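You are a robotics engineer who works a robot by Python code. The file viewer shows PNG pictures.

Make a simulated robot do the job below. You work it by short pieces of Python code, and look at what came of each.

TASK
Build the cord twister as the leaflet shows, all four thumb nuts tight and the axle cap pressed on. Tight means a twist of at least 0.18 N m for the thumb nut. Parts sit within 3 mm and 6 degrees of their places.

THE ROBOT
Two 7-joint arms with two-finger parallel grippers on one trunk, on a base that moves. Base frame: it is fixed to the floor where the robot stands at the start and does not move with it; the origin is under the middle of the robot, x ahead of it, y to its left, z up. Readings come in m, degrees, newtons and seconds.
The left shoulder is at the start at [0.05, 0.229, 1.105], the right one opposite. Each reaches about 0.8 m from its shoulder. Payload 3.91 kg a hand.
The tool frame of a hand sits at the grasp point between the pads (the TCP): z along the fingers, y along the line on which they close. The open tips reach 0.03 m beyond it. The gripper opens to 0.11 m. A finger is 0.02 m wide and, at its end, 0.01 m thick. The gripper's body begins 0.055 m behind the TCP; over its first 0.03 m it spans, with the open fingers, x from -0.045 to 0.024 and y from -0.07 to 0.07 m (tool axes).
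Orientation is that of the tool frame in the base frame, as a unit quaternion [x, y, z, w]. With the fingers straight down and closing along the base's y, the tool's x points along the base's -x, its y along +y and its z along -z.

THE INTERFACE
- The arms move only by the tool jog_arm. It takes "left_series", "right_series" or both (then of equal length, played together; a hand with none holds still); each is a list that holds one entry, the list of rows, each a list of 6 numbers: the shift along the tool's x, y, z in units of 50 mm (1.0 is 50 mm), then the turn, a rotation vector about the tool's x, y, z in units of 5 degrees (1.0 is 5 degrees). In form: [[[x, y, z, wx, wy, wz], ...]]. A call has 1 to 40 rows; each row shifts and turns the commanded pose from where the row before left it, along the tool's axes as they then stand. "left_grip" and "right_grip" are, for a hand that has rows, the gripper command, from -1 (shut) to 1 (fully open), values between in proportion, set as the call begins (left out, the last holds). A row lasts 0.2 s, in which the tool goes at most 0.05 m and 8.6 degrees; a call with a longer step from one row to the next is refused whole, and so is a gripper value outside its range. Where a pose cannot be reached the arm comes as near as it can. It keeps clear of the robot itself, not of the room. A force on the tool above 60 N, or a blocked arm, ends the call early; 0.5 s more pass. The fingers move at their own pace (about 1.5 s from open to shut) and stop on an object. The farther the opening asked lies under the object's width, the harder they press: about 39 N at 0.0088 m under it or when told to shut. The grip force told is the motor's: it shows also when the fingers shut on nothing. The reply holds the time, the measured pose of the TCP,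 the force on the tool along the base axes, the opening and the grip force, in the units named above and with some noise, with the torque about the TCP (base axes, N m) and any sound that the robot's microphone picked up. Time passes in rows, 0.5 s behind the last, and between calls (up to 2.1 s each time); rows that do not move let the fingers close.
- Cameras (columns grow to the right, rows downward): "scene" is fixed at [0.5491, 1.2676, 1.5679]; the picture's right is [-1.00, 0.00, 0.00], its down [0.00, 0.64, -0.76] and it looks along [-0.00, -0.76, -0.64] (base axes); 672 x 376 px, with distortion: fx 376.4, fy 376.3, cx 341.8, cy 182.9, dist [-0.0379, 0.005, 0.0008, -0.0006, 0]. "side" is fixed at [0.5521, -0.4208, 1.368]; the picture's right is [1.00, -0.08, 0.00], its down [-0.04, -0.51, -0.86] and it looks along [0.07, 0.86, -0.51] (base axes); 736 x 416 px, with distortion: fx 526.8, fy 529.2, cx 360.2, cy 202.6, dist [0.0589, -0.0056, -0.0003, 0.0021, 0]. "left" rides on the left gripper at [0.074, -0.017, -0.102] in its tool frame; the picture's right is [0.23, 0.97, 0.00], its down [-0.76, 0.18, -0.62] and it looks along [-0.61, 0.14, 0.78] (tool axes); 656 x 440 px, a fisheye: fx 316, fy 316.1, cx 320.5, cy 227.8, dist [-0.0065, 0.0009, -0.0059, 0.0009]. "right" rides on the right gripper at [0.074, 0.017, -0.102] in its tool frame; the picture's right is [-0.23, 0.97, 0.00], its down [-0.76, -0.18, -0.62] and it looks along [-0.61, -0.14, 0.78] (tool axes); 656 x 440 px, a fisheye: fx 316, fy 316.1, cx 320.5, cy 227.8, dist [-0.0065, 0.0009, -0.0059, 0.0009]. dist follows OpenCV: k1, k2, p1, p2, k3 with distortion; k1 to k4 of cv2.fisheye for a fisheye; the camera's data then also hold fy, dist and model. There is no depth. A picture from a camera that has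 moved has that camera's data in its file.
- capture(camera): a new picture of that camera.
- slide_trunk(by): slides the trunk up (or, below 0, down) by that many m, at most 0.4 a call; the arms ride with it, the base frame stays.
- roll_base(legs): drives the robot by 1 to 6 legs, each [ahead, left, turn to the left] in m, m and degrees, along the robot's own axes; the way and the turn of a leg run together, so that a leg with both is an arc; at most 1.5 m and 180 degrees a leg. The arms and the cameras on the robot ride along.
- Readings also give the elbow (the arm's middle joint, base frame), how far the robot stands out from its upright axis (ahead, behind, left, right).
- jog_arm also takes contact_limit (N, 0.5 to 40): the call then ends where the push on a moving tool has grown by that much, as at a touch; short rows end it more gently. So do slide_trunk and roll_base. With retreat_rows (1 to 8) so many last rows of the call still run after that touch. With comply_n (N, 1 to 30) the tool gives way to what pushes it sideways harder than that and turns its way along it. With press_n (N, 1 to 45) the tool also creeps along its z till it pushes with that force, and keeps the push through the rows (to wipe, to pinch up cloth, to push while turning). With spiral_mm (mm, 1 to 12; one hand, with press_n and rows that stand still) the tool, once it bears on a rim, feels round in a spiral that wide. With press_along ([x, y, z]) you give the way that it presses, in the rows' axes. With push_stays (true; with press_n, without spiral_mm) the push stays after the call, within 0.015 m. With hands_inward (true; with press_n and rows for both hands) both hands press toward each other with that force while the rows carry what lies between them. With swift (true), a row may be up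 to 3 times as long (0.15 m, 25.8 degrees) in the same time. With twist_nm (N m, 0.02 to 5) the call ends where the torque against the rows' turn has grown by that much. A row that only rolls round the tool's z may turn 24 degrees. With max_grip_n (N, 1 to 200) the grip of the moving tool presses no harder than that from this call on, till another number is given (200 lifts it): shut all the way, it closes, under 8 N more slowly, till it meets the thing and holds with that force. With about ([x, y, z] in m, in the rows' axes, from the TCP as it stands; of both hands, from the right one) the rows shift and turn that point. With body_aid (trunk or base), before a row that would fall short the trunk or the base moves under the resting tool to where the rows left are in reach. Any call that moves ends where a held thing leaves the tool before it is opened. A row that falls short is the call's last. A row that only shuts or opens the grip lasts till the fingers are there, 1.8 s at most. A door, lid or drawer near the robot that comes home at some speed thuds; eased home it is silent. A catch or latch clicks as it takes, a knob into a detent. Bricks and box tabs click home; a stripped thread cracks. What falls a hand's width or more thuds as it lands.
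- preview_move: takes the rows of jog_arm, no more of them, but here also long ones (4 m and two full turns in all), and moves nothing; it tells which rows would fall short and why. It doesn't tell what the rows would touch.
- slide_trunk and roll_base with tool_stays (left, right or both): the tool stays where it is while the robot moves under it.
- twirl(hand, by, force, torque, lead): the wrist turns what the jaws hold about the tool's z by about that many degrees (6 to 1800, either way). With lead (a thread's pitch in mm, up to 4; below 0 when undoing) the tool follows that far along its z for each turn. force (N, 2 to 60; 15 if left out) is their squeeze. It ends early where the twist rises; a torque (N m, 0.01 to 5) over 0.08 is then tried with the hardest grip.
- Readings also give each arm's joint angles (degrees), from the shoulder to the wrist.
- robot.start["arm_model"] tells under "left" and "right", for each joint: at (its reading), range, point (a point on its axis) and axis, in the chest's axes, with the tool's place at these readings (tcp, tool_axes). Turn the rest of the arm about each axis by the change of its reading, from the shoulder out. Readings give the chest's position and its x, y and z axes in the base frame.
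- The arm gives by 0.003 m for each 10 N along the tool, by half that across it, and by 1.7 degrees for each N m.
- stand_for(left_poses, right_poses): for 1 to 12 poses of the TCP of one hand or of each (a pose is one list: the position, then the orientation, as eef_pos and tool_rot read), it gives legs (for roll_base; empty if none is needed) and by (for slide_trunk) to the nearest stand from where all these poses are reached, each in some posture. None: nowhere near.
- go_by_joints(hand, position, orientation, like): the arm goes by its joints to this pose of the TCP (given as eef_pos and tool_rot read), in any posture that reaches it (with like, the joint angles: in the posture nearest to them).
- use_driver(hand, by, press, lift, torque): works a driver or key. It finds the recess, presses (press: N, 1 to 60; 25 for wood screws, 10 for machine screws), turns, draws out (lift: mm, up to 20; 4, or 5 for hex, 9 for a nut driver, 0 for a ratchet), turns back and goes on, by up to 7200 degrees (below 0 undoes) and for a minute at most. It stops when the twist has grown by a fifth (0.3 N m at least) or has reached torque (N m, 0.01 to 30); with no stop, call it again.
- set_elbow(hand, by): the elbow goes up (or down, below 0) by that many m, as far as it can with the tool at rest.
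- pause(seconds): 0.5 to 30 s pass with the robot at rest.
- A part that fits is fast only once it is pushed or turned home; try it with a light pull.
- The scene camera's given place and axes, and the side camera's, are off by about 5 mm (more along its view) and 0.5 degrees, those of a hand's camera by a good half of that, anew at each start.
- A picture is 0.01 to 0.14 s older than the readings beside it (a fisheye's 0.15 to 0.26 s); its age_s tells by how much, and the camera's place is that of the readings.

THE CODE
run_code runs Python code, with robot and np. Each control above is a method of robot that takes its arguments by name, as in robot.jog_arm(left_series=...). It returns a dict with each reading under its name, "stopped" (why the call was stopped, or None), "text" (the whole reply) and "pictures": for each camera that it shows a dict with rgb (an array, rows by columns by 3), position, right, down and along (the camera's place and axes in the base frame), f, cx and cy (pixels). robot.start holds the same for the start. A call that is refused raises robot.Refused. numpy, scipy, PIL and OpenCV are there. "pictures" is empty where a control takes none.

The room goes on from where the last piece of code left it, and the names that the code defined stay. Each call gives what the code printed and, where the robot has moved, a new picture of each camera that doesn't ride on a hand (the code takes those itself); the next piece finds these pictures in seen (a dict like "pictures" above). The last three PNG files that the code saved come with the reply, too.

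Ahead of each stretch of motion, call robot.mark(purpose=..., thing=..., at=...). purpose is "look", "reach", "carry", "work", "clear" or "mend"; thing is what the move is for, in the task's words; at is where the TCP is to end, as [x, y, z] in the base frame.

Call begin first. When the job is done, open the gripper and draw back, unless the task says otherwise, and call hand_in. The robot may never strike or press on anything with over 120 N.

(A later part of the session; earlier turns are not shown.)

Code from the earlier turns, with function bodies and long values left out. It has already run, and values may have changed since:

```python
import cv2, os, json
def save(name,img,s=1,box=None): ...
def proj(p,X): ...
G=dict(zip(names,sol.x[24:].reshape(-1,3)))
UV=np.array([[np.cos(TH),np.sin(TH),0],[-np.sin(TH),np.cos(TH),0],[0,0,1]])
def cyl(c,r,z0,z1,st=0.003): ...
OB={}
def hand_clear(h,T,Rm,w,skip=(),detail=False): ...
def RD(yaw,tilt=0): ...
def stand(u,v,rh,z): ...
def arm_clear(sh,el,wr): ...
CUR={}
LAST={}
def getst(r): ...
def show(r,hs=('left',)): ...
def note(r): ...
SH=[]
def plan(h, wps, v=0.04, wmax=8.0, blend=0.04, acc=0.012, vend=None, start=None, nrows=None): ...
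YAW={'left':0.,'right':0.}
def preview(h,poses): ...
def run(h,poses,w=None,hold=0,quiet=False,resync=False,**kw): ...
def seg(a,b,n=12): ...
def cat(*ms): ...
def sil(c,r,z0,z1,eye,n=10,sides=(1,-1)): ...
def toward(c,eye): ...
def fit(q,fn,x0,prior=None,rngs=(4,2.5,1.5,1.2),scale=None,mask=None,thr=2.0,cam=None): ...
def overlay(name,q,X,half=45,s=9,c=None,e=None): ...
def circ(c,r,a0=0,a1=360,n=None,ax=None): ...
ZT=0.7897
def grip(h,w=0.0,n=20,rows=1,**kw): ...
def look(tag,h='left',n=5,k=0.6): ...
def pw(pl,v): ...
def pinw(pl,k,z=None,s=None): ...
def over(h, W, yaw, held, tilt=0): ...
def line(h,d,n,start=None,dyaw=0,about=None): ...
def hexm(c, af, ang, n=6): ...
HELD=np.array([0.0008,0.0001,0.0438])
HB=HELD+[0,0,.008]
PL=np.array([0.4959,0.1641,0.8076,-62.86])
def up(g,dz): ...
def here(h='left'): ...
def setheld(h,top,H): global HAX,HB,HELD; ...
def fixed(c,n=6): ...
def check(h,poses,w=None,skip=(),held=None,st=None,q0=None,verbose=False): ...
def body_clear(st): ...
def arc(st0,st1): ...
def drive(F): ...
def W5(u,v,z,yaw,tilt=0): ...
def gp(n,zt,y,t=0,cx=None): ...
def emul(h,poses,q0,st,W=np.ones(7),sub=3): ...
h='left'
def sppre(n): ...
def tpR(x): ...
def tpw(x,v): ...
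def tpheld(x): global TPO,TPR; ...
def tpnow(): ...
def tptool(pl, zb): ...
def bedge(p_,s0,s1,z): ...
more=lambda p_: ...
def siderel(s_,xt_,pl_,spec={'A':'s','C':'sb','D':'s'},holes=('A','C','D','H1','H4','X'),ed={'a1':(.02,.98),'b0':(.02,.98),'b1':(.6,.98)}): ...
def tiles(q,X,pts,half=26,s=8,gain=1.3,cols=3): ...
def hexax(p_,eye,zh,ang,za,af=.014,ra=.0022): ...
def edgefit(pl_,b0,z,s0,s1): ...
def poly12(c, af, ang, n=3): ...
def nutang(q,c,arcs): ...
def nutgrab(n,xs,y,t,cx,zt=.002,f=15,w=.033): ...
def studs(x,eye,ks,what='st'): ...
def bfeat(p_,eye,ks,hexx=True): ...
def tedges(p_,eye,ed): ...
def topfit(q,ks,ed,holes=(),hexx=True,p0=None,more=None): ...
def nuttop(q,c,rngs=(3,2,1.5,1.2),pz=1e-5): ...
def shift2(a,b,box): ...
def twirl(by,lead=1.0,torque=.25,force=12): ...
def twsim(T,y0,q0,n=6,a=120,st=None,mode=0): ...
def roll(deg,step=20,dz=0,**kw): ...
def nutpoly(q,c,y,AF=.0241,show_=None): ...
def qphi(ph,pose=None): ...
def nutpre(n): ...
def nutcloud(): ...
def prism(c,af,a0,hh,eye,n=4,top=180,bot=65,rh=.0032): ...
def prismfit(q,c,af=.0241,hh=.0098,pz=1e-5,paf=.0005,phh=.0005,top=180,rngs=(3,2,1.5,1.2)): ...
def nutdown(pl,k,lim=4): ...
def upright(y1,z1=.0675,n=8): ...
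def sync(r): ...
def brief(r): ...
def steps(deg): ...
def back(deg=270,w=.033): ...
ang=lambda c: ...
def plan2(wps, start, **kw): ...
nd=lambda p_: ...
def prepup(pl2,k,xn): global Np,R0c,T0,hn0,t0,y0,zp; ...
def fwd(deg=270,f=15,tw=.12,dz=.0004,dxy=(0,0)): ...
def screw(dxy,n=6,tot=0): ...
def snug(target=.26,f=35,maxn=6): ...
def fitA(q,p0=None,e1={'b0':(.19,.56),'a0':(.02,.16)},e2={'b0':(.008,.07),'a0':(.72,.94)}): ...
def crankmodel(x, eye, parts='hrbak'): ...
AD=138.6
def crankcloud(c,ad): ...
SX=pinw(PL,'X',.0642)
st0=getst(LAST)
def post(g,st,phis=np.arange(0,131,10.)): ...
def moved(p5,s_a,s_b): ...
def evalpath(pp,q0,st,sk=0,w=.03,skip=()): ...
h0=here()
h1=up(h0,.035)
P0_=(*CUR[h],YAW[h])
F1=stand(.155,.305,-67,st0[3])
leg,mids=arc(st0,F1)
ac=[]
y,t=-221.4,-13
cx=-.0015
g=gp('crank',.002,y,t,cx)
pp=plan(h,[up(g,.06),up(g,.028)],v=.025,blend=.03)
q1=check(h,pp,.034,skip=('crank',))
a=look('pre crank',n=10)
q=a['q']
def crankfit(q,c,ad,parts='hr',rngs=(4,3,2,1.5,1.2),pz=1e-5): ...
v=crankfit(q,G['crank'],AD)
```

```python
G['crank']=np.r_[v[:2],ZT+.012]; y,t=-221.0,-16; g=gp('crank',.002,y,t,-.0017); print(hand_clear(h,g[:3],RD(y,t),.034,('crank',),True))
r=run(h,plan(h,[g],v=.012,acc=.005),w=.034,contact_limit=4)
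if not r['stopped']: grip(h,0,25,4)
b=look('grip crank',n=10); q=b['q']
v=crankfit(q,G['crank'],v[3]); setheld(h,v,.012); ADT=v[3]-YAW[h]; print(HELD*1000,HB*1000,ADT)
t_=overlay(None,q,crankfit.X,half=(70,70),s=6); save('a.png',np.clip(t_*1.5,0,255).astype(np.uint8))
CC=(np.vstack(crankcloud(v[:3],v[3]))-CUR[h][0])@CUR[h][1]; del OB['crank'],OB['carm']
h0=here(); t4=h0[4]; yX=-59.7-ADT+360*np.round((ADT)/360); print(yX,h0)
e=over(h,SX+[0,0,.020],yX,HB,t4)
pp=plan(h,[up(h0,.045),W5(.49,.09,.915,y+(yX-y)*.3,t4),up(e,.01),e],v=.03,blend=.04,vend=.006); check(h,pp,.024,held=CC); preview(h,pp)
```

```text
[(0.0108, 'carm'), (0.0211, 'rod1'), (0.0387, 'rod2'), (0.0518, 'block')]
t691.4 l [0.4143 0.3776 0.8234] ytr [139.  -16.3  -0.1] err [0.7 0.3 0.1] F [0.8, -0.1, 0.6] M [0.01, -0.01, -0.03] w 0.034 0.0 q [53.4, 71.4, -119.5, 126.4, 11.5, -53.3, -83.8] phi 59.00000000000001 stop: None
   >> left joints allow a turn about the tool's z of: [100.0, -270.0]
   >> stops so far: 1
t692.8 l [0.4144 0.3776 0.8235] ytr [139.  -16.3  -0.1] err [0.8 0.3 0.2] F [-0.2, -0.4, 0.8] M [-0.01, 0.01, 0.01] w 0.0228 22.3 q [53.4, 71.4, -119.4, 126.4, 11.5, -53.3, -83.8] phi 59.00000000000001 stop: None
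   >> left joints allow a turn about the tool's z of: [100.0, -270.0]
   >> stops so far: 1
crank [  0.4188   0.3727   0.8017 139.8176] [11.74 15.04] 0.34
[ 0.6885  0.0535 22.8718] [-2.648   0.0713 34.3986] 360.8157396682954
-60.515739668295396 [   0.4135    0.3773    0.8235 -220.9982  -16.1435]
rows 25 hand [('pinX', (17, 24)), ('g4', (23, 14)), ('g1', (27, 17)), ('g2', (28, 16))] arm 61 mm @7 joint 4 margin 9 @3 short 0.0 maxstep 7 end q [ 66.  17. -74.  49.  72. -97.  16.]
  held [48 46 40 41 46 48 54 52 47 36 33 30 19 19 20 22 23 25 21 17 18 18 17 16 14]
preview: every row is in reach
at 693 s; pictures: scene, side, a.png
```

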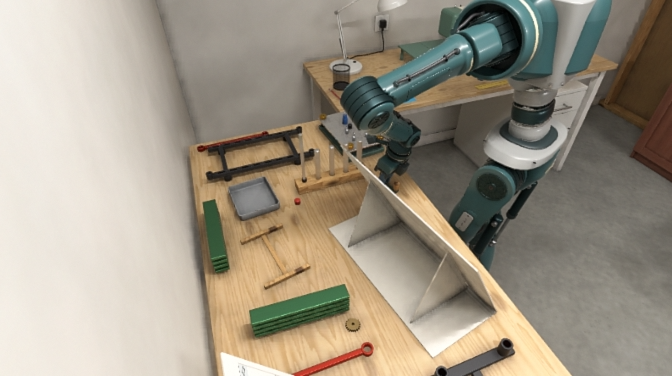

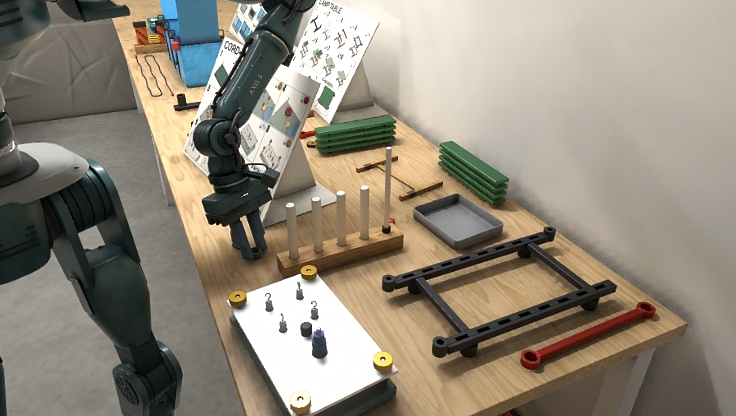

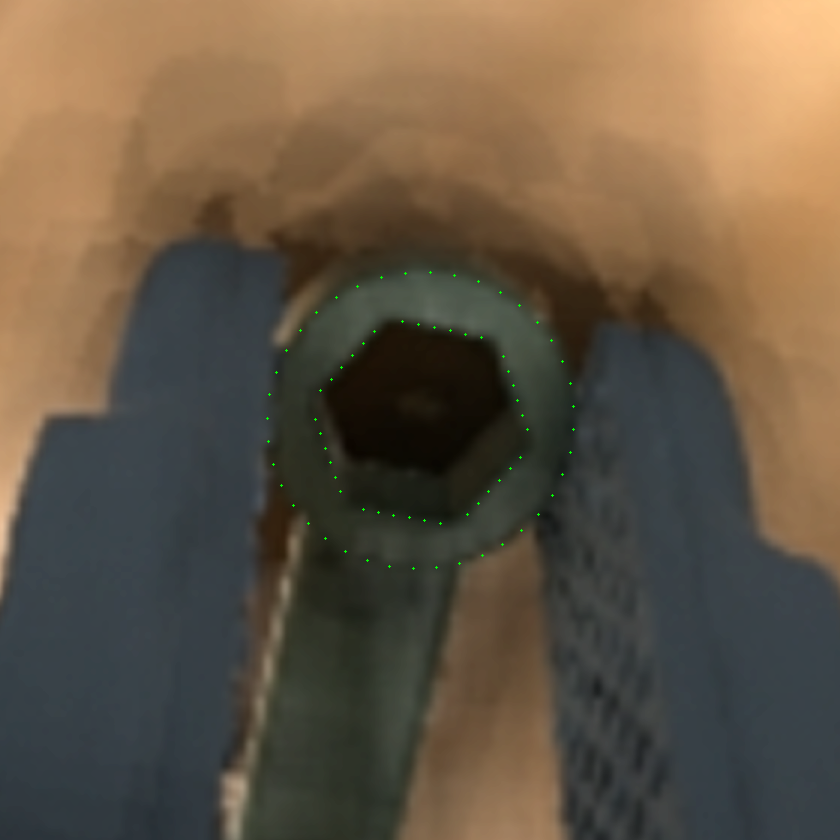

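```python
pp=plan(h,[up(h0,.045),W5(.49,.09,.925,y+(yX-y)*.3,t4),up(e,.015),e],v=.03,blend=.04,vend=.006); check(h,pp,.024,held=CC); preview(h,pp)
robot.mark(purpose='carry',thing='crank',at=[float(v_) for v_ in e[:3]-[0,0,.032]])
r=run(h,pp,hold=3)
c=look('crank over X',n=12); q=c['q']
v=crankfit(q,CUR[h][0]+CUR[h][1]@HELD,YAW[h]+ADT%360); X1=crankfit.X
save('b.png',cv2.resize(q['rgb'],None,fx=1.7,fy=1.7,interpolation=cv2.INTER_CUBIC))
t_=overlay(None,q,np.r_[X1,hexax(PL,q['position'],.0642,30.3,.0735,.0137,.0021)[0]],half=(55,60),s=9); save('a.png',np.clip(t_*1.4,0,255).astype(np.uint8))
```

```text
rows 25 hand [('pinX', (17, 24)), ('rod1', (28, 0)), ('g4', (30, 12)), ('g1', (34, 17))] arm 61 mm @0 joint 4 margin 9 @3 short 0.0 maxstep 7 end q [ 67.  17. -75.  49.  72. -97.  16.]
  held [48 46 41 43 47 48 54 59 54 44 42 35 27 27 28 29 30 32 26 23 23 22 20 17 14]
preview: every row is in reach
t698.4 l [0.5397 0.0818 0.9256] ytr [-60.5 -16.1  -0.1] err [0.7 1.3 0. ] F [-0.7, -0.6, -0.8] M [0.01, 0.01, 0.0] w 0.0228 21.9 q [67.2, 17.6, -76.5, 49.8, 73.8, -96.2, 16.1] phi 104.0 stop: None
   >> left joints allow a turn about the tool's z of: [180.0, -160.0]
   >> stops so far: 1
crank [  0.5359   0.0877   0.9035 -60.9521] [11.72 14.83] 0.21
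at 698 s; pictures: scene, side, b.png, a.png
```

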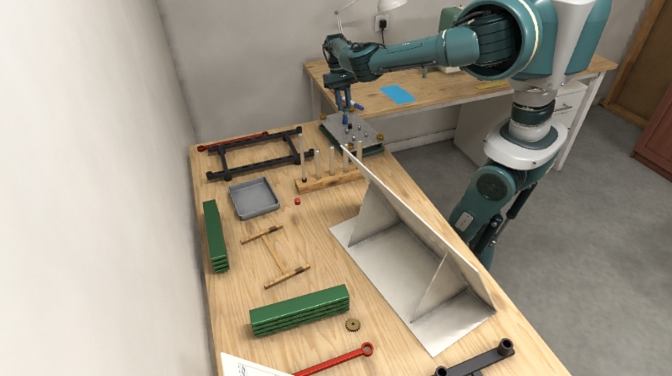

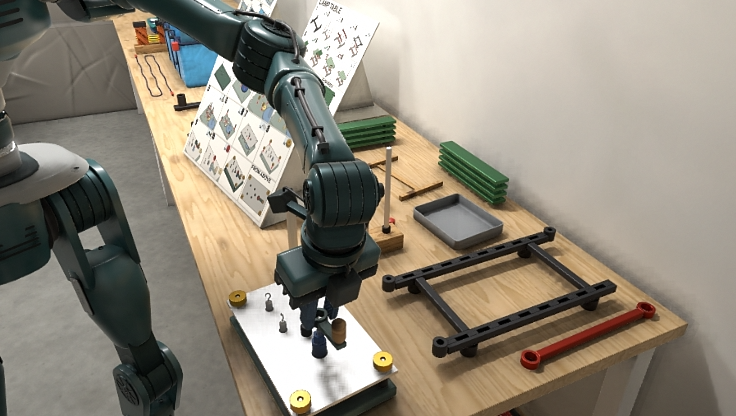

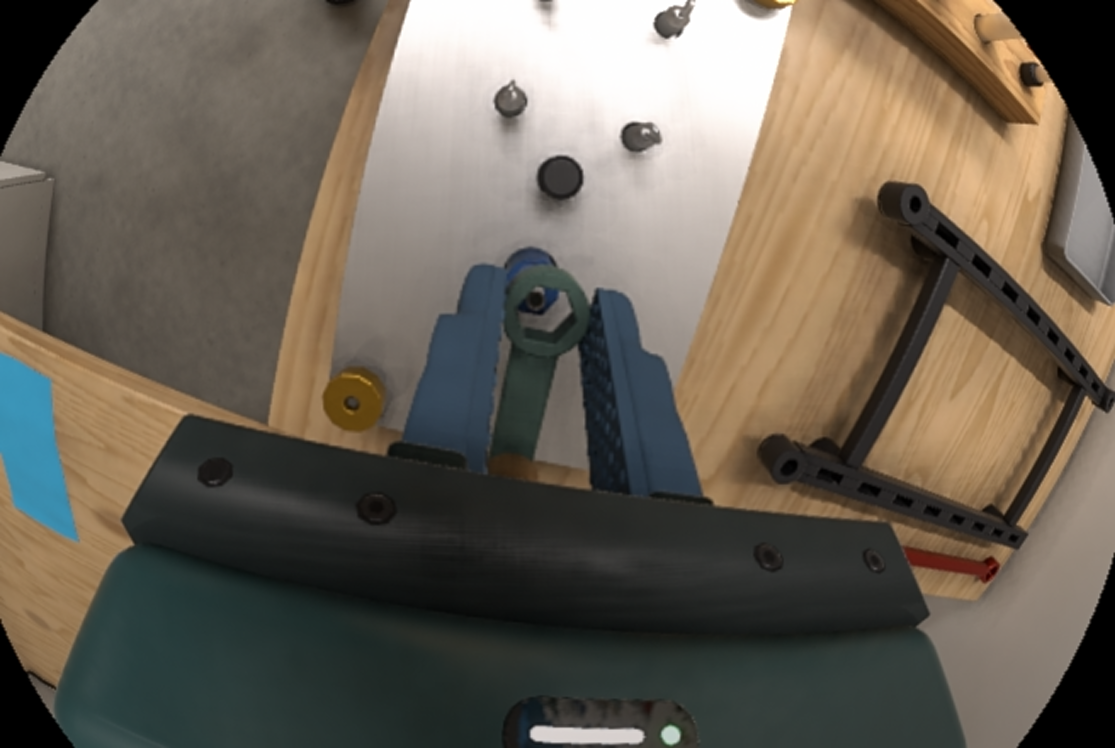

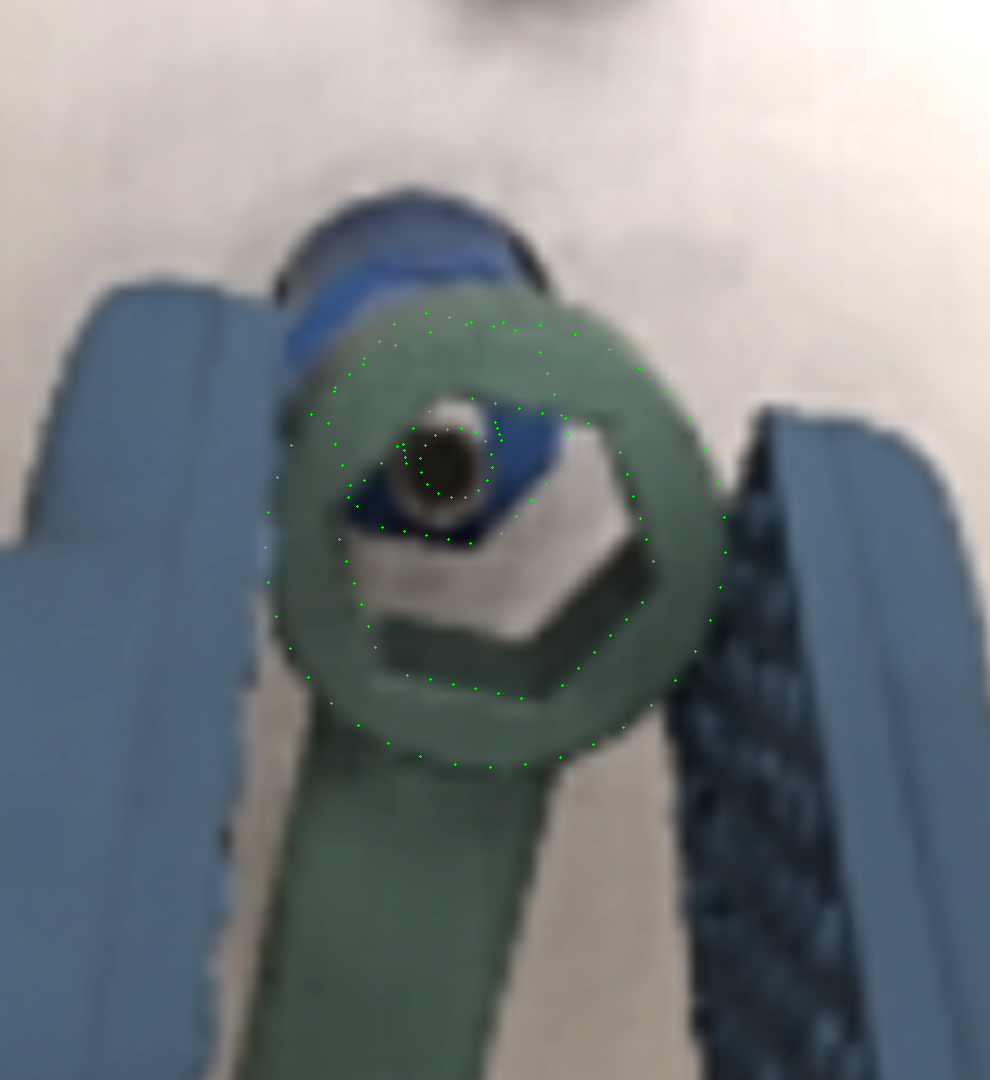

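```python
ndD=lambda p_:cat(circ(pinw(p_,'D',.0447),.0031,n=14),circ(pw(p_,[.048,0,.0445]),.008,n=24))
EDX={'b0':(.12,.78),'b1':(.15,.72)}
pl=topfit(q,[],EDX,hexx=False,more=ndD)
def hexfit(q,pl,an0=30.3,sel=(4,5),axle=True):
    c0=pinw(pl,'X',.0642)
    def fn(x):
        P,Tg=hexm([x[0],x[1],c0[2]],.0139,x[2],8); kp=np.isin(np.repeat(np.arange(6),8),sel); ms=[(P[kp],Tg[kp])]
        if axle: ms.append(circ([x[0],x[1],c0[2]+.0093],x[3],n=16))
        return cat(*ms)
    x=fit(q,fn,[c0[0],c0[1],an0,.0021],prior=[.002,.002,3,.0003],rngs=(2,1.5,1.2),thr=1.2); hexfit.X=fn(x)[0]; print('hex',x,round(fit.rms,2),fit.sd,'vs plate',((x[:2]-c0[:2])*1000).round(2)); return x
hx=hexfit(q,pl)
vv=crankfit(q,v[:3],v[3],parts='h')
print('hex-crank',(hx[:2]-v[:2])*1000,(hx[:2]-vv[:2])*1000,'angle',hx[2]-90-v[3],hx[2]-90-vv[3],'gap',(v[2]-.012-pl[2]-.0642)*1000)
d=np.array([np.cos(np.radians(v[3])),np.sin(np.radians(v[3])),0]); nr=np.array([-d[1],d[0],0])
def armfn(x):
    d=np.array([np.cos(np.radians(x[0])),np.sin(np.radians(x[0])),0]); nr=np.array([-d[1],d[0],0]); c_=v[:3]-[0,0,.005]
    return cat(seg(c_+d*.017+nr*x[1],c_+d*.04+nr*x[1],14),seg(c_+d*.017-nr*x[2],c_+d*.04-nr*x[2],14))
xa=fit(q,armfn,[v[3],.006,.006],prior=[3,.001,.001],rngs=(3,2,1.5,1.2),thr=1.2); print('arm',xa,fit.sd)
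t_=overlay(None,q,np.r_[hexfit.X,crankfit.X,armfn(xa)[0]],half=(50,60),s=9); save('a.png',np.clip(t_*1.4,0,255).astype(np.uint8))
```

```text
plate [0.4958 0.1632 0.8073] -62.99 {} sd [0.06 0.05 0.11] 0.04 rms 0.16 73
hex [ 0.5351  0.0858 29.6561  0.0022] 0.15 [0.0001 0.0001 1.3473 0.0001] vs plate [-0.18  0.13]
crank [  0.5358   0.0876   0.9035 -60.7942] [11.9  14.83] 0.23
hex-crank [-0.7592 -1.8719] [-0.744  -1.8405] angle 0.608149710828485 0.45027756183580436 gap 20.00512577779738
arm [-60.4055   0.0065   0.0073] [0.2672 0.0001 0.0001]
at 698 s; pictures: a.png
```

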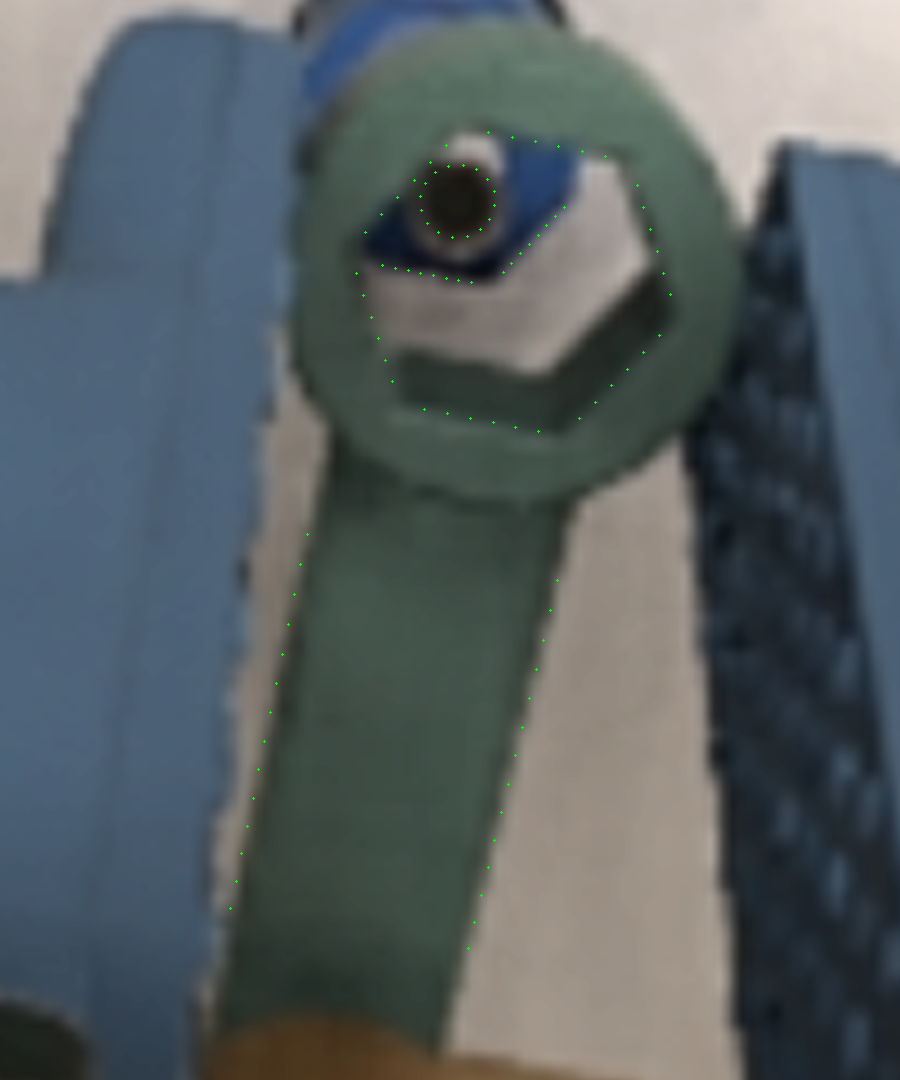

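```python
setheld(h,v,.012); Bp=CUR[h][0]+CUR[h][1]@HB
p=line(h,[-.00075,-.00185,-.011],2,dyaw=.5,about=Bp); p+=line(h,[0,0,-.0065],2,p[-1])
r=run(h,p,hold=2,contact_limit=4)
c=look('crank near',n=12); q=c['q']
pl=topfit(q,[],EDX,hexx=False,more=ndD,p0=pl)
v=crankfit(q,CUR[h][0]+CUR[h][1]@HELD,v[3]+.5,parts='h'); hx=hexfit(q,pl,sel=(4,5))
print('hex-crank',(hx[:2]-v[:2])*1000,'plate-crank',(pinw(pl,'X',0)-v[:3])[:2]*1000,'angle',hx[2]-90-v[3],'gap',(v[2]-.012-pl[2]-.0642)*1000)
t_=overlay(None,q,np.r_[hexfit.X,crankfit.X],half=(40,40),s=11); save('a.png',np.clip(t_*1.6,0,255).astype(np.uint8))
```

```text
t699.9 l [0.5393 0.0809 0.9079] ytr [-60.1 -16.   -0.1] err [0.6 1.6 0.1] F [0.4, 0.6, 0.3] M [-0.01, 0.01, -0.02] w 0.0228 22.2 q [66.0, 15.8, -76.7, 46.4, 73.0, -94.3, 15.1] phi 105.00000000000001 stop: None
   >> left joints allow a turn about the tool's z of: [180.0, -160.0]
   >> stops so far: 1
plate [0.4962 0.164  0.8067] -62.99 {} sd [0.06 0.05 0.1 ] 0.04 rms 0.17 72
crank [  0.5353   0.0865   0.8861 -60.0979] [11.9  14.78] 0.11
hex [ 0.5354  0.0864 30.7278  0.0024] 0.16 [0.     0.0001 1.2803 0.0001] vs plate [-0.28 -0.03]
hex-crank [ 0.1763 -0.0586] plate-crank [ 0.4521 -0.0313] angle 0.8257089467877421 gap 3.1872262283891146
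at 700 s; pictures: scene, side, a.png
```

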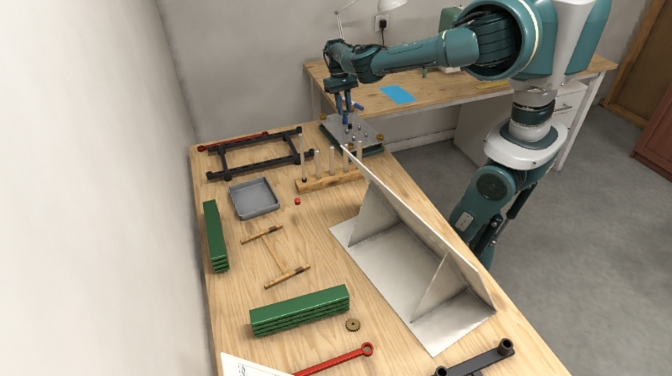

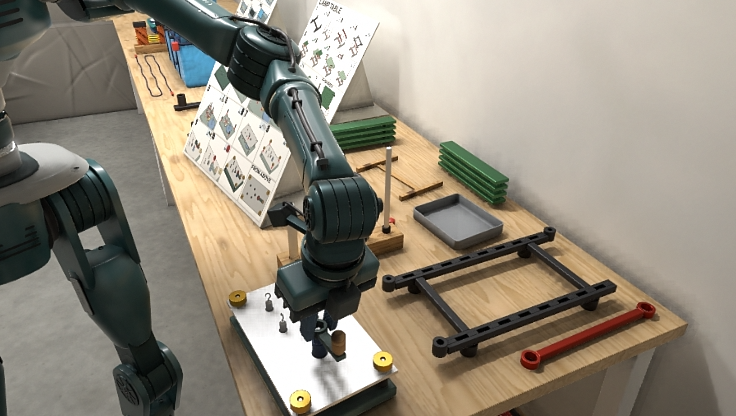

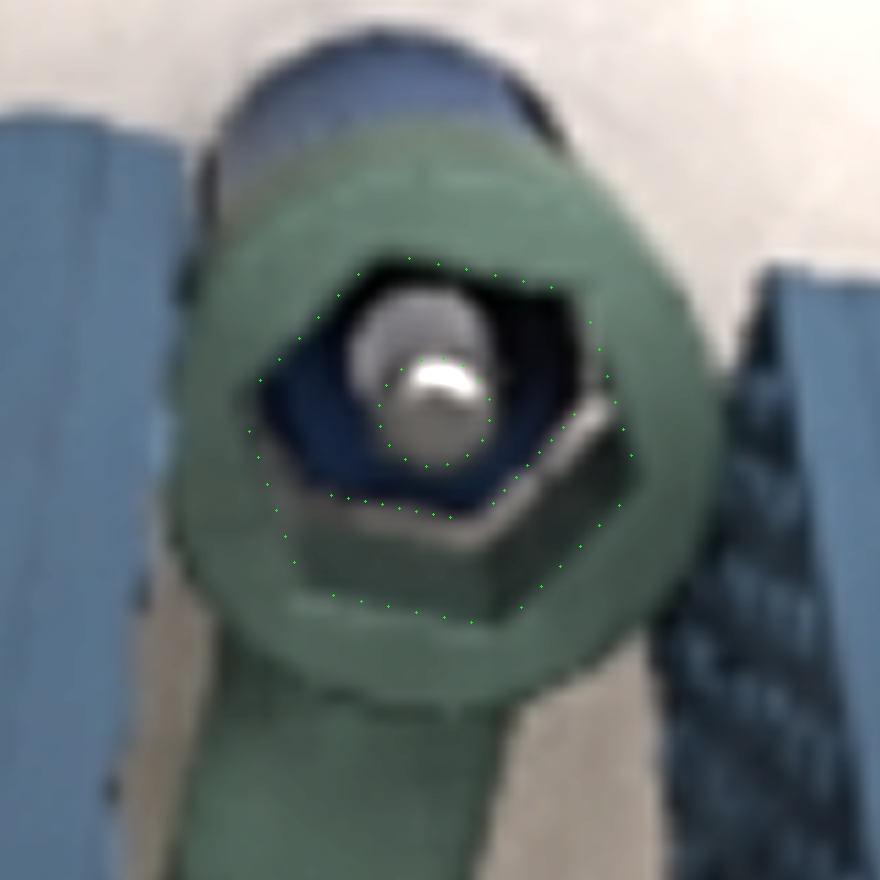

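```python
setheld(h,v,.012); Bp=CUR[h][0]+CUR[h][1]@HB
p=line(h,[.00015,0,-.0025],1,dyaw=.3,about=Bp); p+=line(h,[0,0,-.003],2,p[-1]); p+=line(h,[0,0,-.0135],4,p[-1])
r=run(h,p,contact_limit=6); print('bottom at',((CUR[h][0]+CUR[h][1]@HB)[2]-pl[2])*1000)
c=look('crank on',n=12); q=c['q']
pl=topfit(q,[],EDX,hexx=False,more=ndD,p0=pl)
v=crankfit(q,CUR[h][0]+CUR[h][1]@HELD,v[3]+.3,parts='r'); print('top',(v[2]-pl[2])*1000,(pinw(pl,'X',0)-v[:3])[:2]*1000)
t_=overlay(None,q,crankfit.X,half=(40,40),s=11); save('a.png',np.clip(t_*1.6,0,255).astype(np.uint8))
sd=fixed('side',10); overlay('b.png',sd,np.array([pinw(PL,'X',.052),pinw(PL,'X',.064)]),half=(40,35),s=12);
```

```text
t702.0 l [0.5401 0.0795 0.8916] ytr [-59.7 -16.   -0. ] err [ 1.  -0.6  2.7] F [-0.1, -0.2, 0.7] M [0.03, -0.02, -0.02] w 0.0228 22.3 q [65.0, 14.3, -76.6, 42.9, 72.3, -92.6, 13.8] phi 105.00000000000001 stop: stopped in row 7 (left hand): the force on the tool changed by as much as was asked; the commanded pose now lies on the row's line, as far along as the tool got
   >> left joints allow a turn about the tool's z of: [180.0, -160.0]
   >> stops so far: 1
   >> stopped in row 7 (left hand): the force on the tool changed by as much as was asked; the commanded pose now lies on the row's line, as far along as the tool got
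bottom at 51.06867311817598
plate [0.4965 0.164  0.8057] -63.05 {} sd [0.06 0.05 0.08] 0.04 rms 0.16 71
crank [  0.5362   0.0859   0.87   -59.7979] [11.69 14.6 ] 0.14
top 64.2263651508762 [-0.2104  0.5433]
at 702 s; pictures: scene, side, a.png, b.png
```

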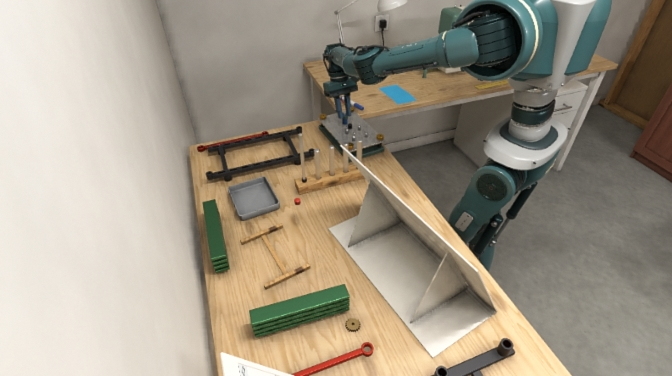

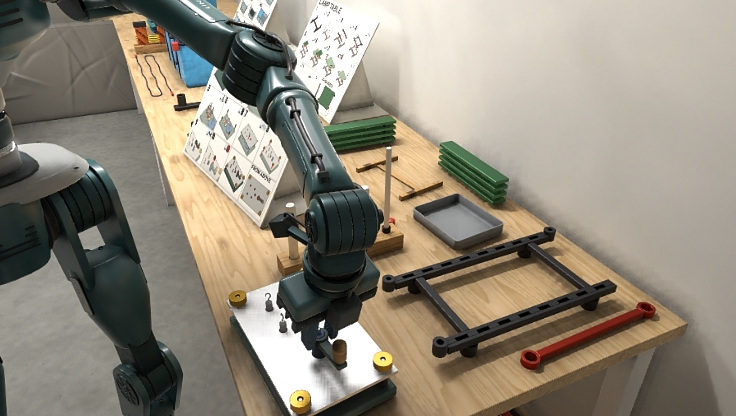

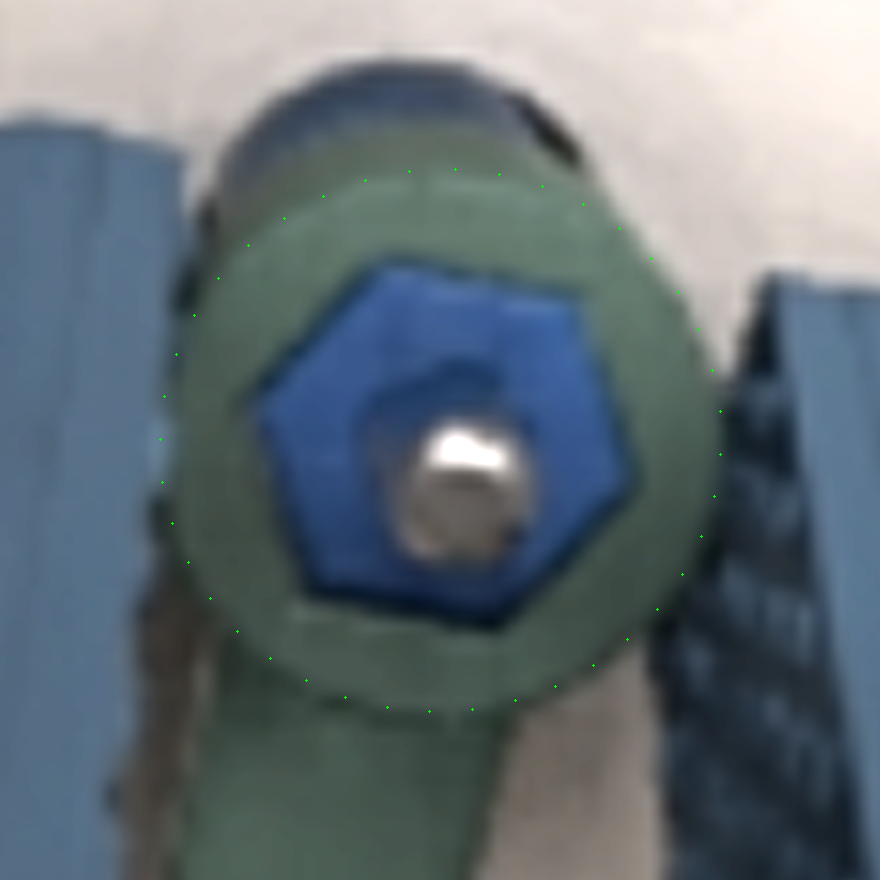

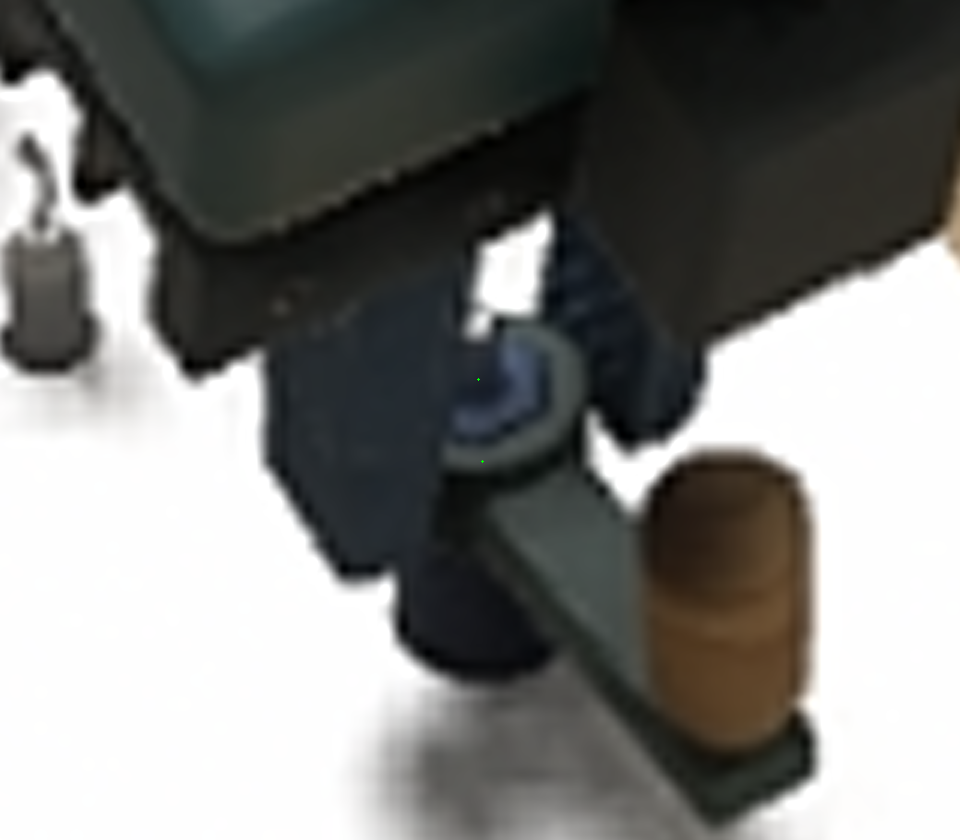

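```python
hub_,arm_=crankcloud(pinw(PL,'X',.064),-59.8); OB['crank']=hub_; OB['carm']=arm_
cand=[]
for p in SH:
    q_=p.get('q',None)
    if q_ is None: continue
    c_=np.r_[G['cap'][:2],ZT+.008]; dv=c_-np.array(q_['position']); uv=proj(q_,[c_])[0]
    if dv@np.array(q_['along'])>.03 and 30<uv[0]<626 and 15<uv[1]<420:
        px=q_['rgb'][int(uv[1])-6:int(uv[1])+7,int(uv[0])-6:int(uv[0])+7].reshape(-1,3).astype(float); red=((px[:,0]>1.8*px[:,1])&(px[:,0]>50)).mean()
        if red>.5: cand.append((np.linalg.norm(dv),p['tag'],p))
cand.sort(key=lambda z:z[0]); print([(round(d,3),t_) for d,t_,_ in cand])
tl=[]
for d,t_,p in cand[:6]:
    hf=.022/d*316; tl.append(cv2.resize(overlay(None,p['q'],np.array([np.r_[G['cap'][:2],ZT],np.r_[G['cap'][:2],ZT+.0145]]),half=hf,s=200/hf),(400,400)))
while len(tl)<6: tl.append(tl[0]*0)
save('a.png',np.vstack([np.hstack(tl[:3]),np.hstack(tl[3:])]))
```

```text
[(np.float64(0.166), 'grip sp2'), (np.float64(0.192), 'pre sp2'), (np.float64(0.193), 'grip nut2'), (np.float64(0.218), 'pre nut2'), (np.float64(0.231), 'grip g3'), (np.float64(0.254), 'pre g3'), (np.float64(0.283), 'pre g2'), (np.float64(0.284), 'grip g1'), (np.float64(0.305), 'pre g1'), (np.float64(0.308), 'grip co2'), (np.float64(0.319), 'pre co2'), (np.float64(0.35), 'nut2 on B'), (np.float64(0.398), 'grip sp1'), (np.float64(0.413), 'pre sp1')]
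at 702 s; pictures: a.png
```

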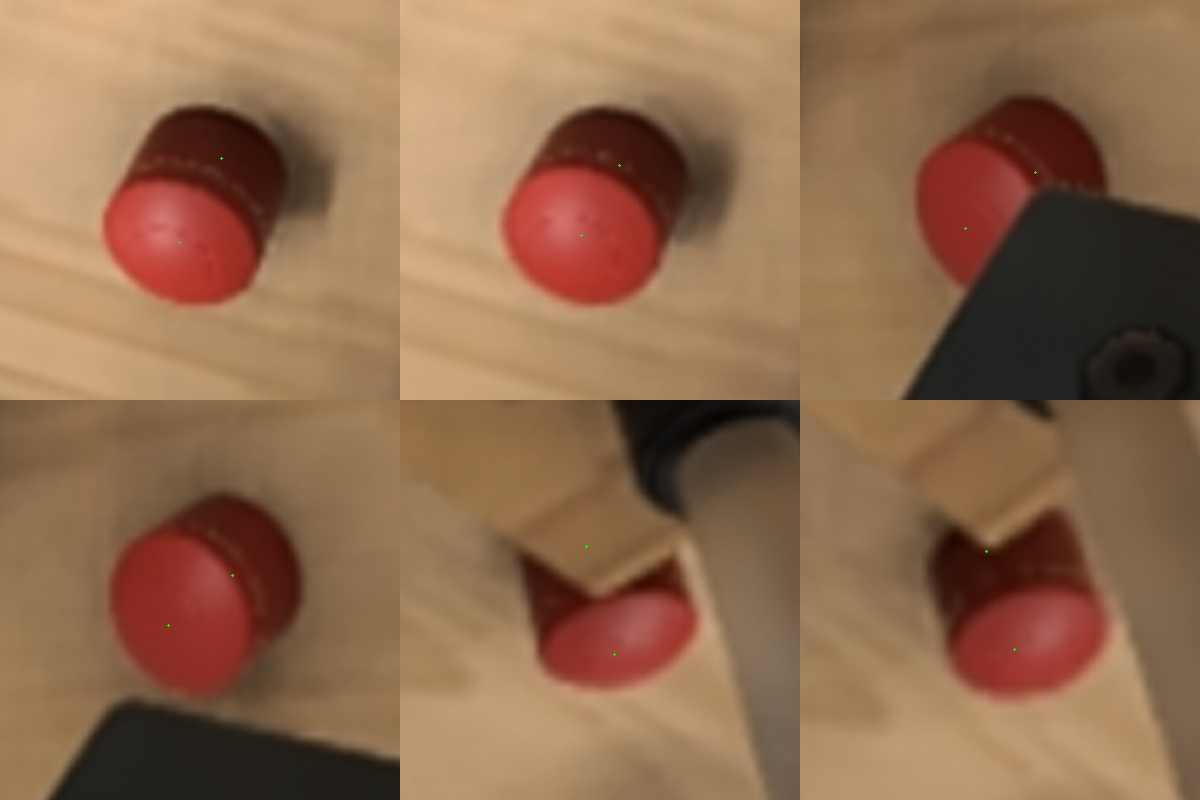

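```python
def capmodel(x,eye,parts='tnb'):
    # x: cx,cy,zbottom,R,H
    c=np.array([x[0],x[1],x[2]+x[4]]); an=toward(c,eye); ms=[]
    if 't' in parts: ms.append(circ(c,x[3],an+105,an+255,14))
    if 'n' in parts: ms.append(circ(c,x[3],an-60,an+60,12))
    if 'b' in parts: ms.append(circ([x[0],x[1],x[2]+.0002],x[3],an-70,an+70,14))
    if 's' in parts: ms.append(sil(c,x[3],x[2]+.001,c[2]-.001,eye,6))
    return cat(*ms)
tl=[]
for d,t_,p in [cand[i] for i in (0,1,3)]:
    q_=p['q']; fn=lambda x:capmodel(x,q_['position'],'tnbs')
    x=fit(q_,fn,[*G['cap'][:2],ZT,.0086,.0135],prior=[.003,.003,1e-5,.001,.002],rngs=(4,3,2,1.5,1.2),thr=1.2); print(t_,x[:3],(x[3:]*1000).round(2),round(fit.rms,2))
    hf=.018/d*316; tl.append(cv2.resize(overlay(None,q_,fn(x)[0],half=hf,s=200/hf),(400,400)))
save('a.png',np.hstack(tl))
h0=here(); print(h0,UV@h0[:3])
for yc,tc in [(-115,10),(-130,10),(-130,15),(-140,12)]:
    gc=gp('cap',.002,yc,tc,.001)
    for nm,via in (('round',[W5(.80,-.04,.94,(h0[3]+yc)/2,0),W5(.86,.14,.90,yc,tc)]),):
        p3=plan(h,[up(h0,.07)]+via+[up(gc,.045),gc],v=.03,blend=.03)
        for ph in (None,90,80):
            q0=None if ph is None else qphi(ph)[0]; print((yc,tc),ph,end=' '); q3=check(h,p3,.027,skip=('crank','blue','pinX','cap'),q0=q0)
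```

```text
grip sp2 [0.6766 0.4538 0.7897] [ 8.66 13.34] 0.09
pre sp2 [0.6769 0.4538 0.7897] [ 8.71 13.26] 0.08
pre nut2 [0.6776 0.4543 0.7897] [ 8.66 13.23] 0.1
[  0.5399   0.0794   0.8918 -59.6508 -16.0394] [ 0.5316 -0.1231  0.8918]
(-115, 10) None rows 24 hand [('carm', (8, 0)), ('tray', (23, 23)), ('block', (26, 21)), ('rod5', (32, 16))] arm 9 mm @23 joint 6 margin 16 @3 short 0.0 maxstep 9 end q [ 34.  72. -68.  66. 101. -53. -85.]
(-115, 10) 90 rows 24 hand [('carm', (8, 0)), ('tray', (23, 23)), ('block', (26, 21)), ('rod5', (32, 16))] arm 16 mm @23 joint 6 margin 23 @3 short 0.0 maxstep 9 end q [ 47.  73. -86.  66. 107. -49. -87.]
(-115, 10) 80 rows 24 hand [('carm', (8, 0)), ('tray', (23, 23)), ('block', (26, 21)), ('rod5', (32, 16))] arm 20 mm @23 joint 6 margin 28 @2 short 0.0 maxstep 9 end q [ 54.  73. -97.  66. 112. -47. -88.]
(-130, 10) None rows 24 hand [('carm', (8, 0)), ('block', (20, 22)), ('rod5', (31, 20)), ('tray', (40, 19))] arm 10 mm @23 joint 6 margin 16 @3 short 0.0 maxstep 10 end q [  36.   70.  -69.   63.  100.  -57. -101.]
(-130, 10) 90 rows 24 hand [('carm', (8, 0)), ('block', (20, 22)), ('rod5', (31, 20)), ('tray', (40, 19))] arm 18 mm @23 joint 6 margin 23 @3 short 0.0 maxstep 10 end q [  47.   71.  -86.   63.  107.  -53. -102.]
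(-130, 10) 80 rows 24 hand [('carm', (8, 0)), ('block', (20, 22)), ('rod5', (31, 20)), ('tray', (40, 19))] arm 22 mm @23 joint 6 margin 28 @2 short 0.0 maxstep 10 end q [  54.   71.  -96.   63.  112.  -51. -103.]
(-130, 15) None rows 24 hand [('carm', (8, 0)), ('block', (21, 23)), ('rod5', (34, 16)), ('tray', (36, 20))] arm 10 mm @23 joint 6 margin 16 @3 short 0.0 maxstep 11 end q [  34.   69.  -65.   58.  106.  -60. -109.]
(-130, 15) 90 rows 24 hand [('carm', (8, 0)), ('block', (21, 23)), ('rod5', (34, 16)), ('tray', (36, 20))] arm 19 mm @23 joint 6 margin 23 @3 short 0.0 maxstep 11 end q [  45.   70.  -82.   58.  114.  -57. -110.]
(-130, 15) 80 rows 24 hand [('carm', (8, 0)), ('block', (21, 23)), ('rod5', (34, 16)), ('tray', (36, 20))] arm 23 mm @23 joint 6 margin 28 @2 short 0.0 maxstep 11 end q [  51.   70.  -92.   58.  119.  -54. -111.]
(-140, 12) None rows 24 hand [('carm', (8, 0)), ('block', (17, 22)), ('rod5', (31, 20)), ('tray', (40, 19))] arm 10 mm @23 joint 6 margin 16 @3 short 0.0 maxstep 11 end q [  37.   68.  -68.   59.  102.  -61. -114.]
(-140, 12) 90 rows 24 hand [('carm', (8, 0)), ('block', (17, 22)), ('rod5', (31, 20)), ('tray', (40, 19))] arm 19 mm @23 joint 6 margin 23 @3 short 0.0 maxstep 11 end q [  47.   69.  -84.   59.  109.  -57. -115.]
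(-140, 12) 80 rows 24 hand [('carm', (8, 0)), ('block', (17, 22)), ('rod5', (31, 20)), ('tray', (40, 19))] arm 24 mm @23 joint 6 margin 28 @2 short 0.0 maxstep 11 end q [  54.   69.  -94.   59.  114.  -55. -116.]
at 702 s; pictures: a.png
```

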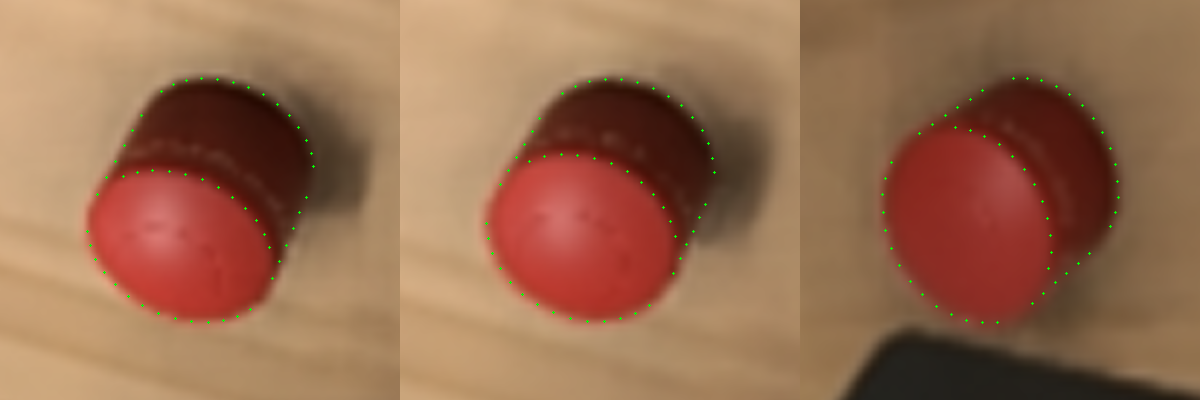

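```python
G['cap']=np.r_[.6772,.454,ZT+.0135]; OB['cap']=cyl(G['cap'][:2],.009,ZT,ZT+.014)
hl=up(h0,.05); lifted=(hl[:3],RD(hl[3],hl[4]),hl[3]); ql=emul(h,plan(h,[hl]),LAST['left_joint angles'],getst(LAST))[-1]; el0=ql[1][3]
for yc,tc in [(-122,10),(-122,7)]:
    gc=gp('cap',.002,yc,tc,.001); print(hand_clear(h,gc[:3],RD(yc,tc),.027,('cap',),True))
    p3=plan2([W5(.80,-.05,.94,(h0[3]+yc)/2,0),W5(.865,.14,.90,yc,tc),up(gc,.045),gc],lifted,v=.03,blend=.03)
    for ph in (80,70,60,50):
        q0,el=qphi(ph,lifted[:2]); print((yc,tc),ph,'elbow +%.3f'%(el-el0)[2],end=' '); q3=check(h,p3,.027,skip=('crank','blue','pinX','cap'),q0=q0)
        ec=over(h,pinw(PL,'X',.064),yc,np.array([-.0015,0,.032]),tc)
        p4=plan2([up(gc,.045),W5(.865,.14,.90,yc,tc),W5(.82,-.04,.94,yc,tc),up(ec,.04),ec],p3[-1],v=.03,blend=.03); print('          back',end=' '); check(h,p4,.017,skip=('crank','blue','pinX','cap'),q0=q3)
```

```text
[(0.0229, 'block'), (0.0259, 'tray'), (0.0262, 'rod5'), (0.0835, 'rest')]
(-122, 10) 80 elbow +0.049 rows 22 hand [('block', (23, 20)), ('rod5', (33, 18)), ('carm', (34, 0)), ('tray', (39, 17))] arm 21 mm @21 joint 6 margin 28 @0 short 0.0 maxstep 10 end q [ 54.  72. -97.  65. 112. -49. -95.]
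          back rows 23 hand [('carm', (7, 22)), ('block', (23, 0)), ('rod5', (33, 2)), ('tray', (39, 3))] arm 25 mm @0 joint 4 margin 24 @10 short 0.1 maxstep 11 end q [  75.   35. -101.   74.   90.  -60.  -37.]
(-122, 10) 70 elbow +0.067 rows 22 hand [('block', (23, 20)), ('rod5', (33, 18)), ('carm', (34, 0)), ('tray', (39, 17))] arm 25 mm @21 joint 6 margin 33 @0 short 0.0 maxstep 10 end q [  61.   72. -106.   65.  116.  -47.  -96.]
          back rows 23 hand [('carm', (7, 22)), ('block', (23, 0)), ('rod5', (33, 2)), ('tray', (39, 3))] arm 29 mm @0 joint 4 margin 24 @10 short 0.1 maxstep 11 end q [  81.   34. -111.   74.   97.  -55.  -38.]
(-122, 10) 60 elbow +0.085 rows 22 hand [('block', (23, 20)), ('rod5', (33, 18)), ('carm', (34, 0)), ('tray', (39, 17))] arm 29 mm @21 joint 3 margin 23 @4 short 0.1 maxstep 10 end q [  67.   71. -116.   65.  120.  -45.  -98.]
          back rows 23 hand [('carm', (7, 22)), ('block', (23, 0)), ('rod5', (33, 2)), ('tray', (39, 3))] arm 33 mm @0 joint 4 margin 24 @10 short 0.1 maxstep 11 end q [  87.   31. -121.   74.  104.  -50.  -39.]
(-122, 10) 50 elbow +0.100 rows 22 hand [('block', (23, 20)), ('rod5', (33, 18)), ('carm', (34, 0)), ('tray', (39, 17))] arm 33 mm @21 joint 3 margin 13 @4 short 0.1 maxstep 10 end q [  73.   70. -125.   65.  125.  -43.  -99.]
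          back rows 23 hand [('carm', (7, 22)), ('block', (23, 0)), ('rod5', (33, 2)), ('tray', (39, 3))] arm 37 mm @0 joint 3 margin 17 @22 short 0.1 maxstep 11 end q [  91.   28. -130.   74.  112.  -45.  -41.]
[(0.021, 'rod5'), (0.0228, 'block'), (0.0272, 'tray'), (0.0848, 'rest')]
(-122, 7) 80 elbow +0.049 rows 22 hand [('rod5', (21, 20)), ('carm', (34, 0)), ('tray', (39, 17)), ('wall', (239, 9))] arm 20 mm @21 joint 6 margin 28 @0 short 0.0 maxstep 10 end q [ 56.  72. -99.  67. 107. -48. -90.]
          back rows 23 hand [('carm', (7, 22)), ('rod5', (21, 0)), ('tray', (39, 3)), ('wall', (150, 8))] arm 25 mm @0 joint 4 margin 27 @10 short 0.1 maxstep 10 end q [  76.   33. -102.   74.   88.  -62.  -35.]
(-122, 7) 70 elbow +0.067 rows 22 hand [('rod5', (21, 20)), ('carm', (34, 0)), ('tray', (39, 17)), ('wall', (239, 9))] arm 25 mm @21 joint 6 margin 33 @0 short 0.0 maxstep 10 end q [  63.   72. -109.   67.  111.  -46.  -91.]
          back rows 23 hand [('carm', (7, 22)), ('rod5', (21, 0)), ('tray', (39, 3)), ('wall', (150, 8))] arm 29 mm @0 joint 4 margin 27 @10 short 0.1 maxstep 10 end q [  82.   32. -112.   74.   95.  -57.  -36.]
(-122, 7) 60 elbow +0.085 rows 22 hand [('rod5', (21, 20)), ('carm', (34, 0)), ('tray', (39, 17)), ('wall', (239, 9))] arm 30 mm @21 joint 3 margin 23 @4 short 0.1 maxstep 10 end q [  70.   71. -118.   67.  115.  -44.  -92.]
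          back rows 23 hand [('carm', (7, 22)), ('rod5', (21, 0)), ('tray', (39, 3)), ('wall', (150, 8))] arm 34 mm @0 joint 3 margin 25 @22 short 0.1 maxstep 10 end q [  87.   30. -122.   74.  102.  -52.  -37.]
(-122, 7) 50 elbow +0.100 rows 22 hand [('rod5', (21, 20)), ('carm', (34, 0)), ('tray', (39, 17)), ('wall', (239, 9))] arm 34 mm @21 joint 3 margin 13 @4 short 0.1 maxstep 10 end q [  75.   69. -127.   67.  120.  -41.  -93.]
          back rows 23 hand [('carm', (7, 22)), ('rod5', (21, 0)), ('tray', (39, 3)), ('wall', (150, 8))] arm 37 mm @0 joint 3 margin 16 @22 short 0.1 maxstep 10 end q [  92.   26. -131.   74.  111.  -47.  -39.]
at 702 s; pictures: none, as the robot has not moved
```

```python
robot.mark(purpose='clear',thing='crank',at=[float(v_) for v_ in hl[:3]])
P0_=(*CUR[h],YAW[h]); check(h,plan(h,[hl],v=.02,acc=.01),.032,skip=('crank','blue','pinX'))
r=run(h,[P0_]*2+plan(h,[hl],v=.02,acc=.01),w=.032)
yc,tc=-122,8; gc=gp('cap',.002,yc,tc,.001)
robot.mark(purpose='reach',thing='axle cap',at=[float(v_) for v_ in gc[:3]])
r=note(robot.set_elbow(hand=h,by=0.08)); show(r)
p3=plan(h,[W5(.80,-.05,.94,(h0[3]+yc)/2,0),W5(.865,.14,.90,yc,tc),up(gc,.055),up(gc,.028)],v=.033,blend=.03); q3=check(h,p3,.027,skip=('cap',)); check(h,plan2([gc],p3[-1],v=.012),.027,skip=('cap',),q0=q3); preview(h,p3)
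sd=fixed('side',10); overlay('b.png',sd,np.array([pinw(PL,'X',.052),pinw(PL,'X',.064)]),half=(40,35),s=12);
```

```text
rows 5 hand [('carm', (10, 0))] arm 153 mm @0 joint 6 margin 17 @4 short 0.0 maxstep 3 end q [ 68.  18. -75.  51.  74. -98.  18.]
t704.1 l [0.5382 0.0798 0.9433] ytr [-59.7 -16.   -0. ] err [-1.7  0.4  1.5] F [0.3, -0.2, 0.3] M [0.01, -0.05, -0.02] w 0.0323 0.1 q [68.0, 17.9, -74.5, 51.3, 73.4, -98.7, 17.8] phi 107.0 stop: None
   >> left joints allow a turn about the tool's z of: [190.0, -160.0]
   >> stops so far: 1
t705.7 l [0.5385 0.0777 0.9424] ytr [-59.7 -16.   -0. ] err [-1.4 -1.7  0.6] F [0.8, 0.2, -0.2] M [0.02, 0.02, 0.02] w 0.0323 0.1 q [85.2, 15.9, -116.6, 50.7, 110.0, -81.0, 17.1] phi 65.0 stop: None
   >> stops so far: 1
rows 20 hand [('rod5', (23, 19)), ('pinX', (29, 1)), ('tray', (41, 16)), ('crank', (65, 3))] arm 41 mm @19 joint 3 margin 29 @3 short 0.1 maxstep 11 end q [  69.   75. -111.   71.  111.  -48.  -90.]
rows 4 hand [('rod5', (23, 0))] arm 27 mm @3 joint 3 margin 35 @1 short 0.0 maxstep 2 end q [  64.   71. -111.   66.  115.  -45.  -94.]
preview: every row is in reach
at 706 s; pictures: scene, side, b.png
```

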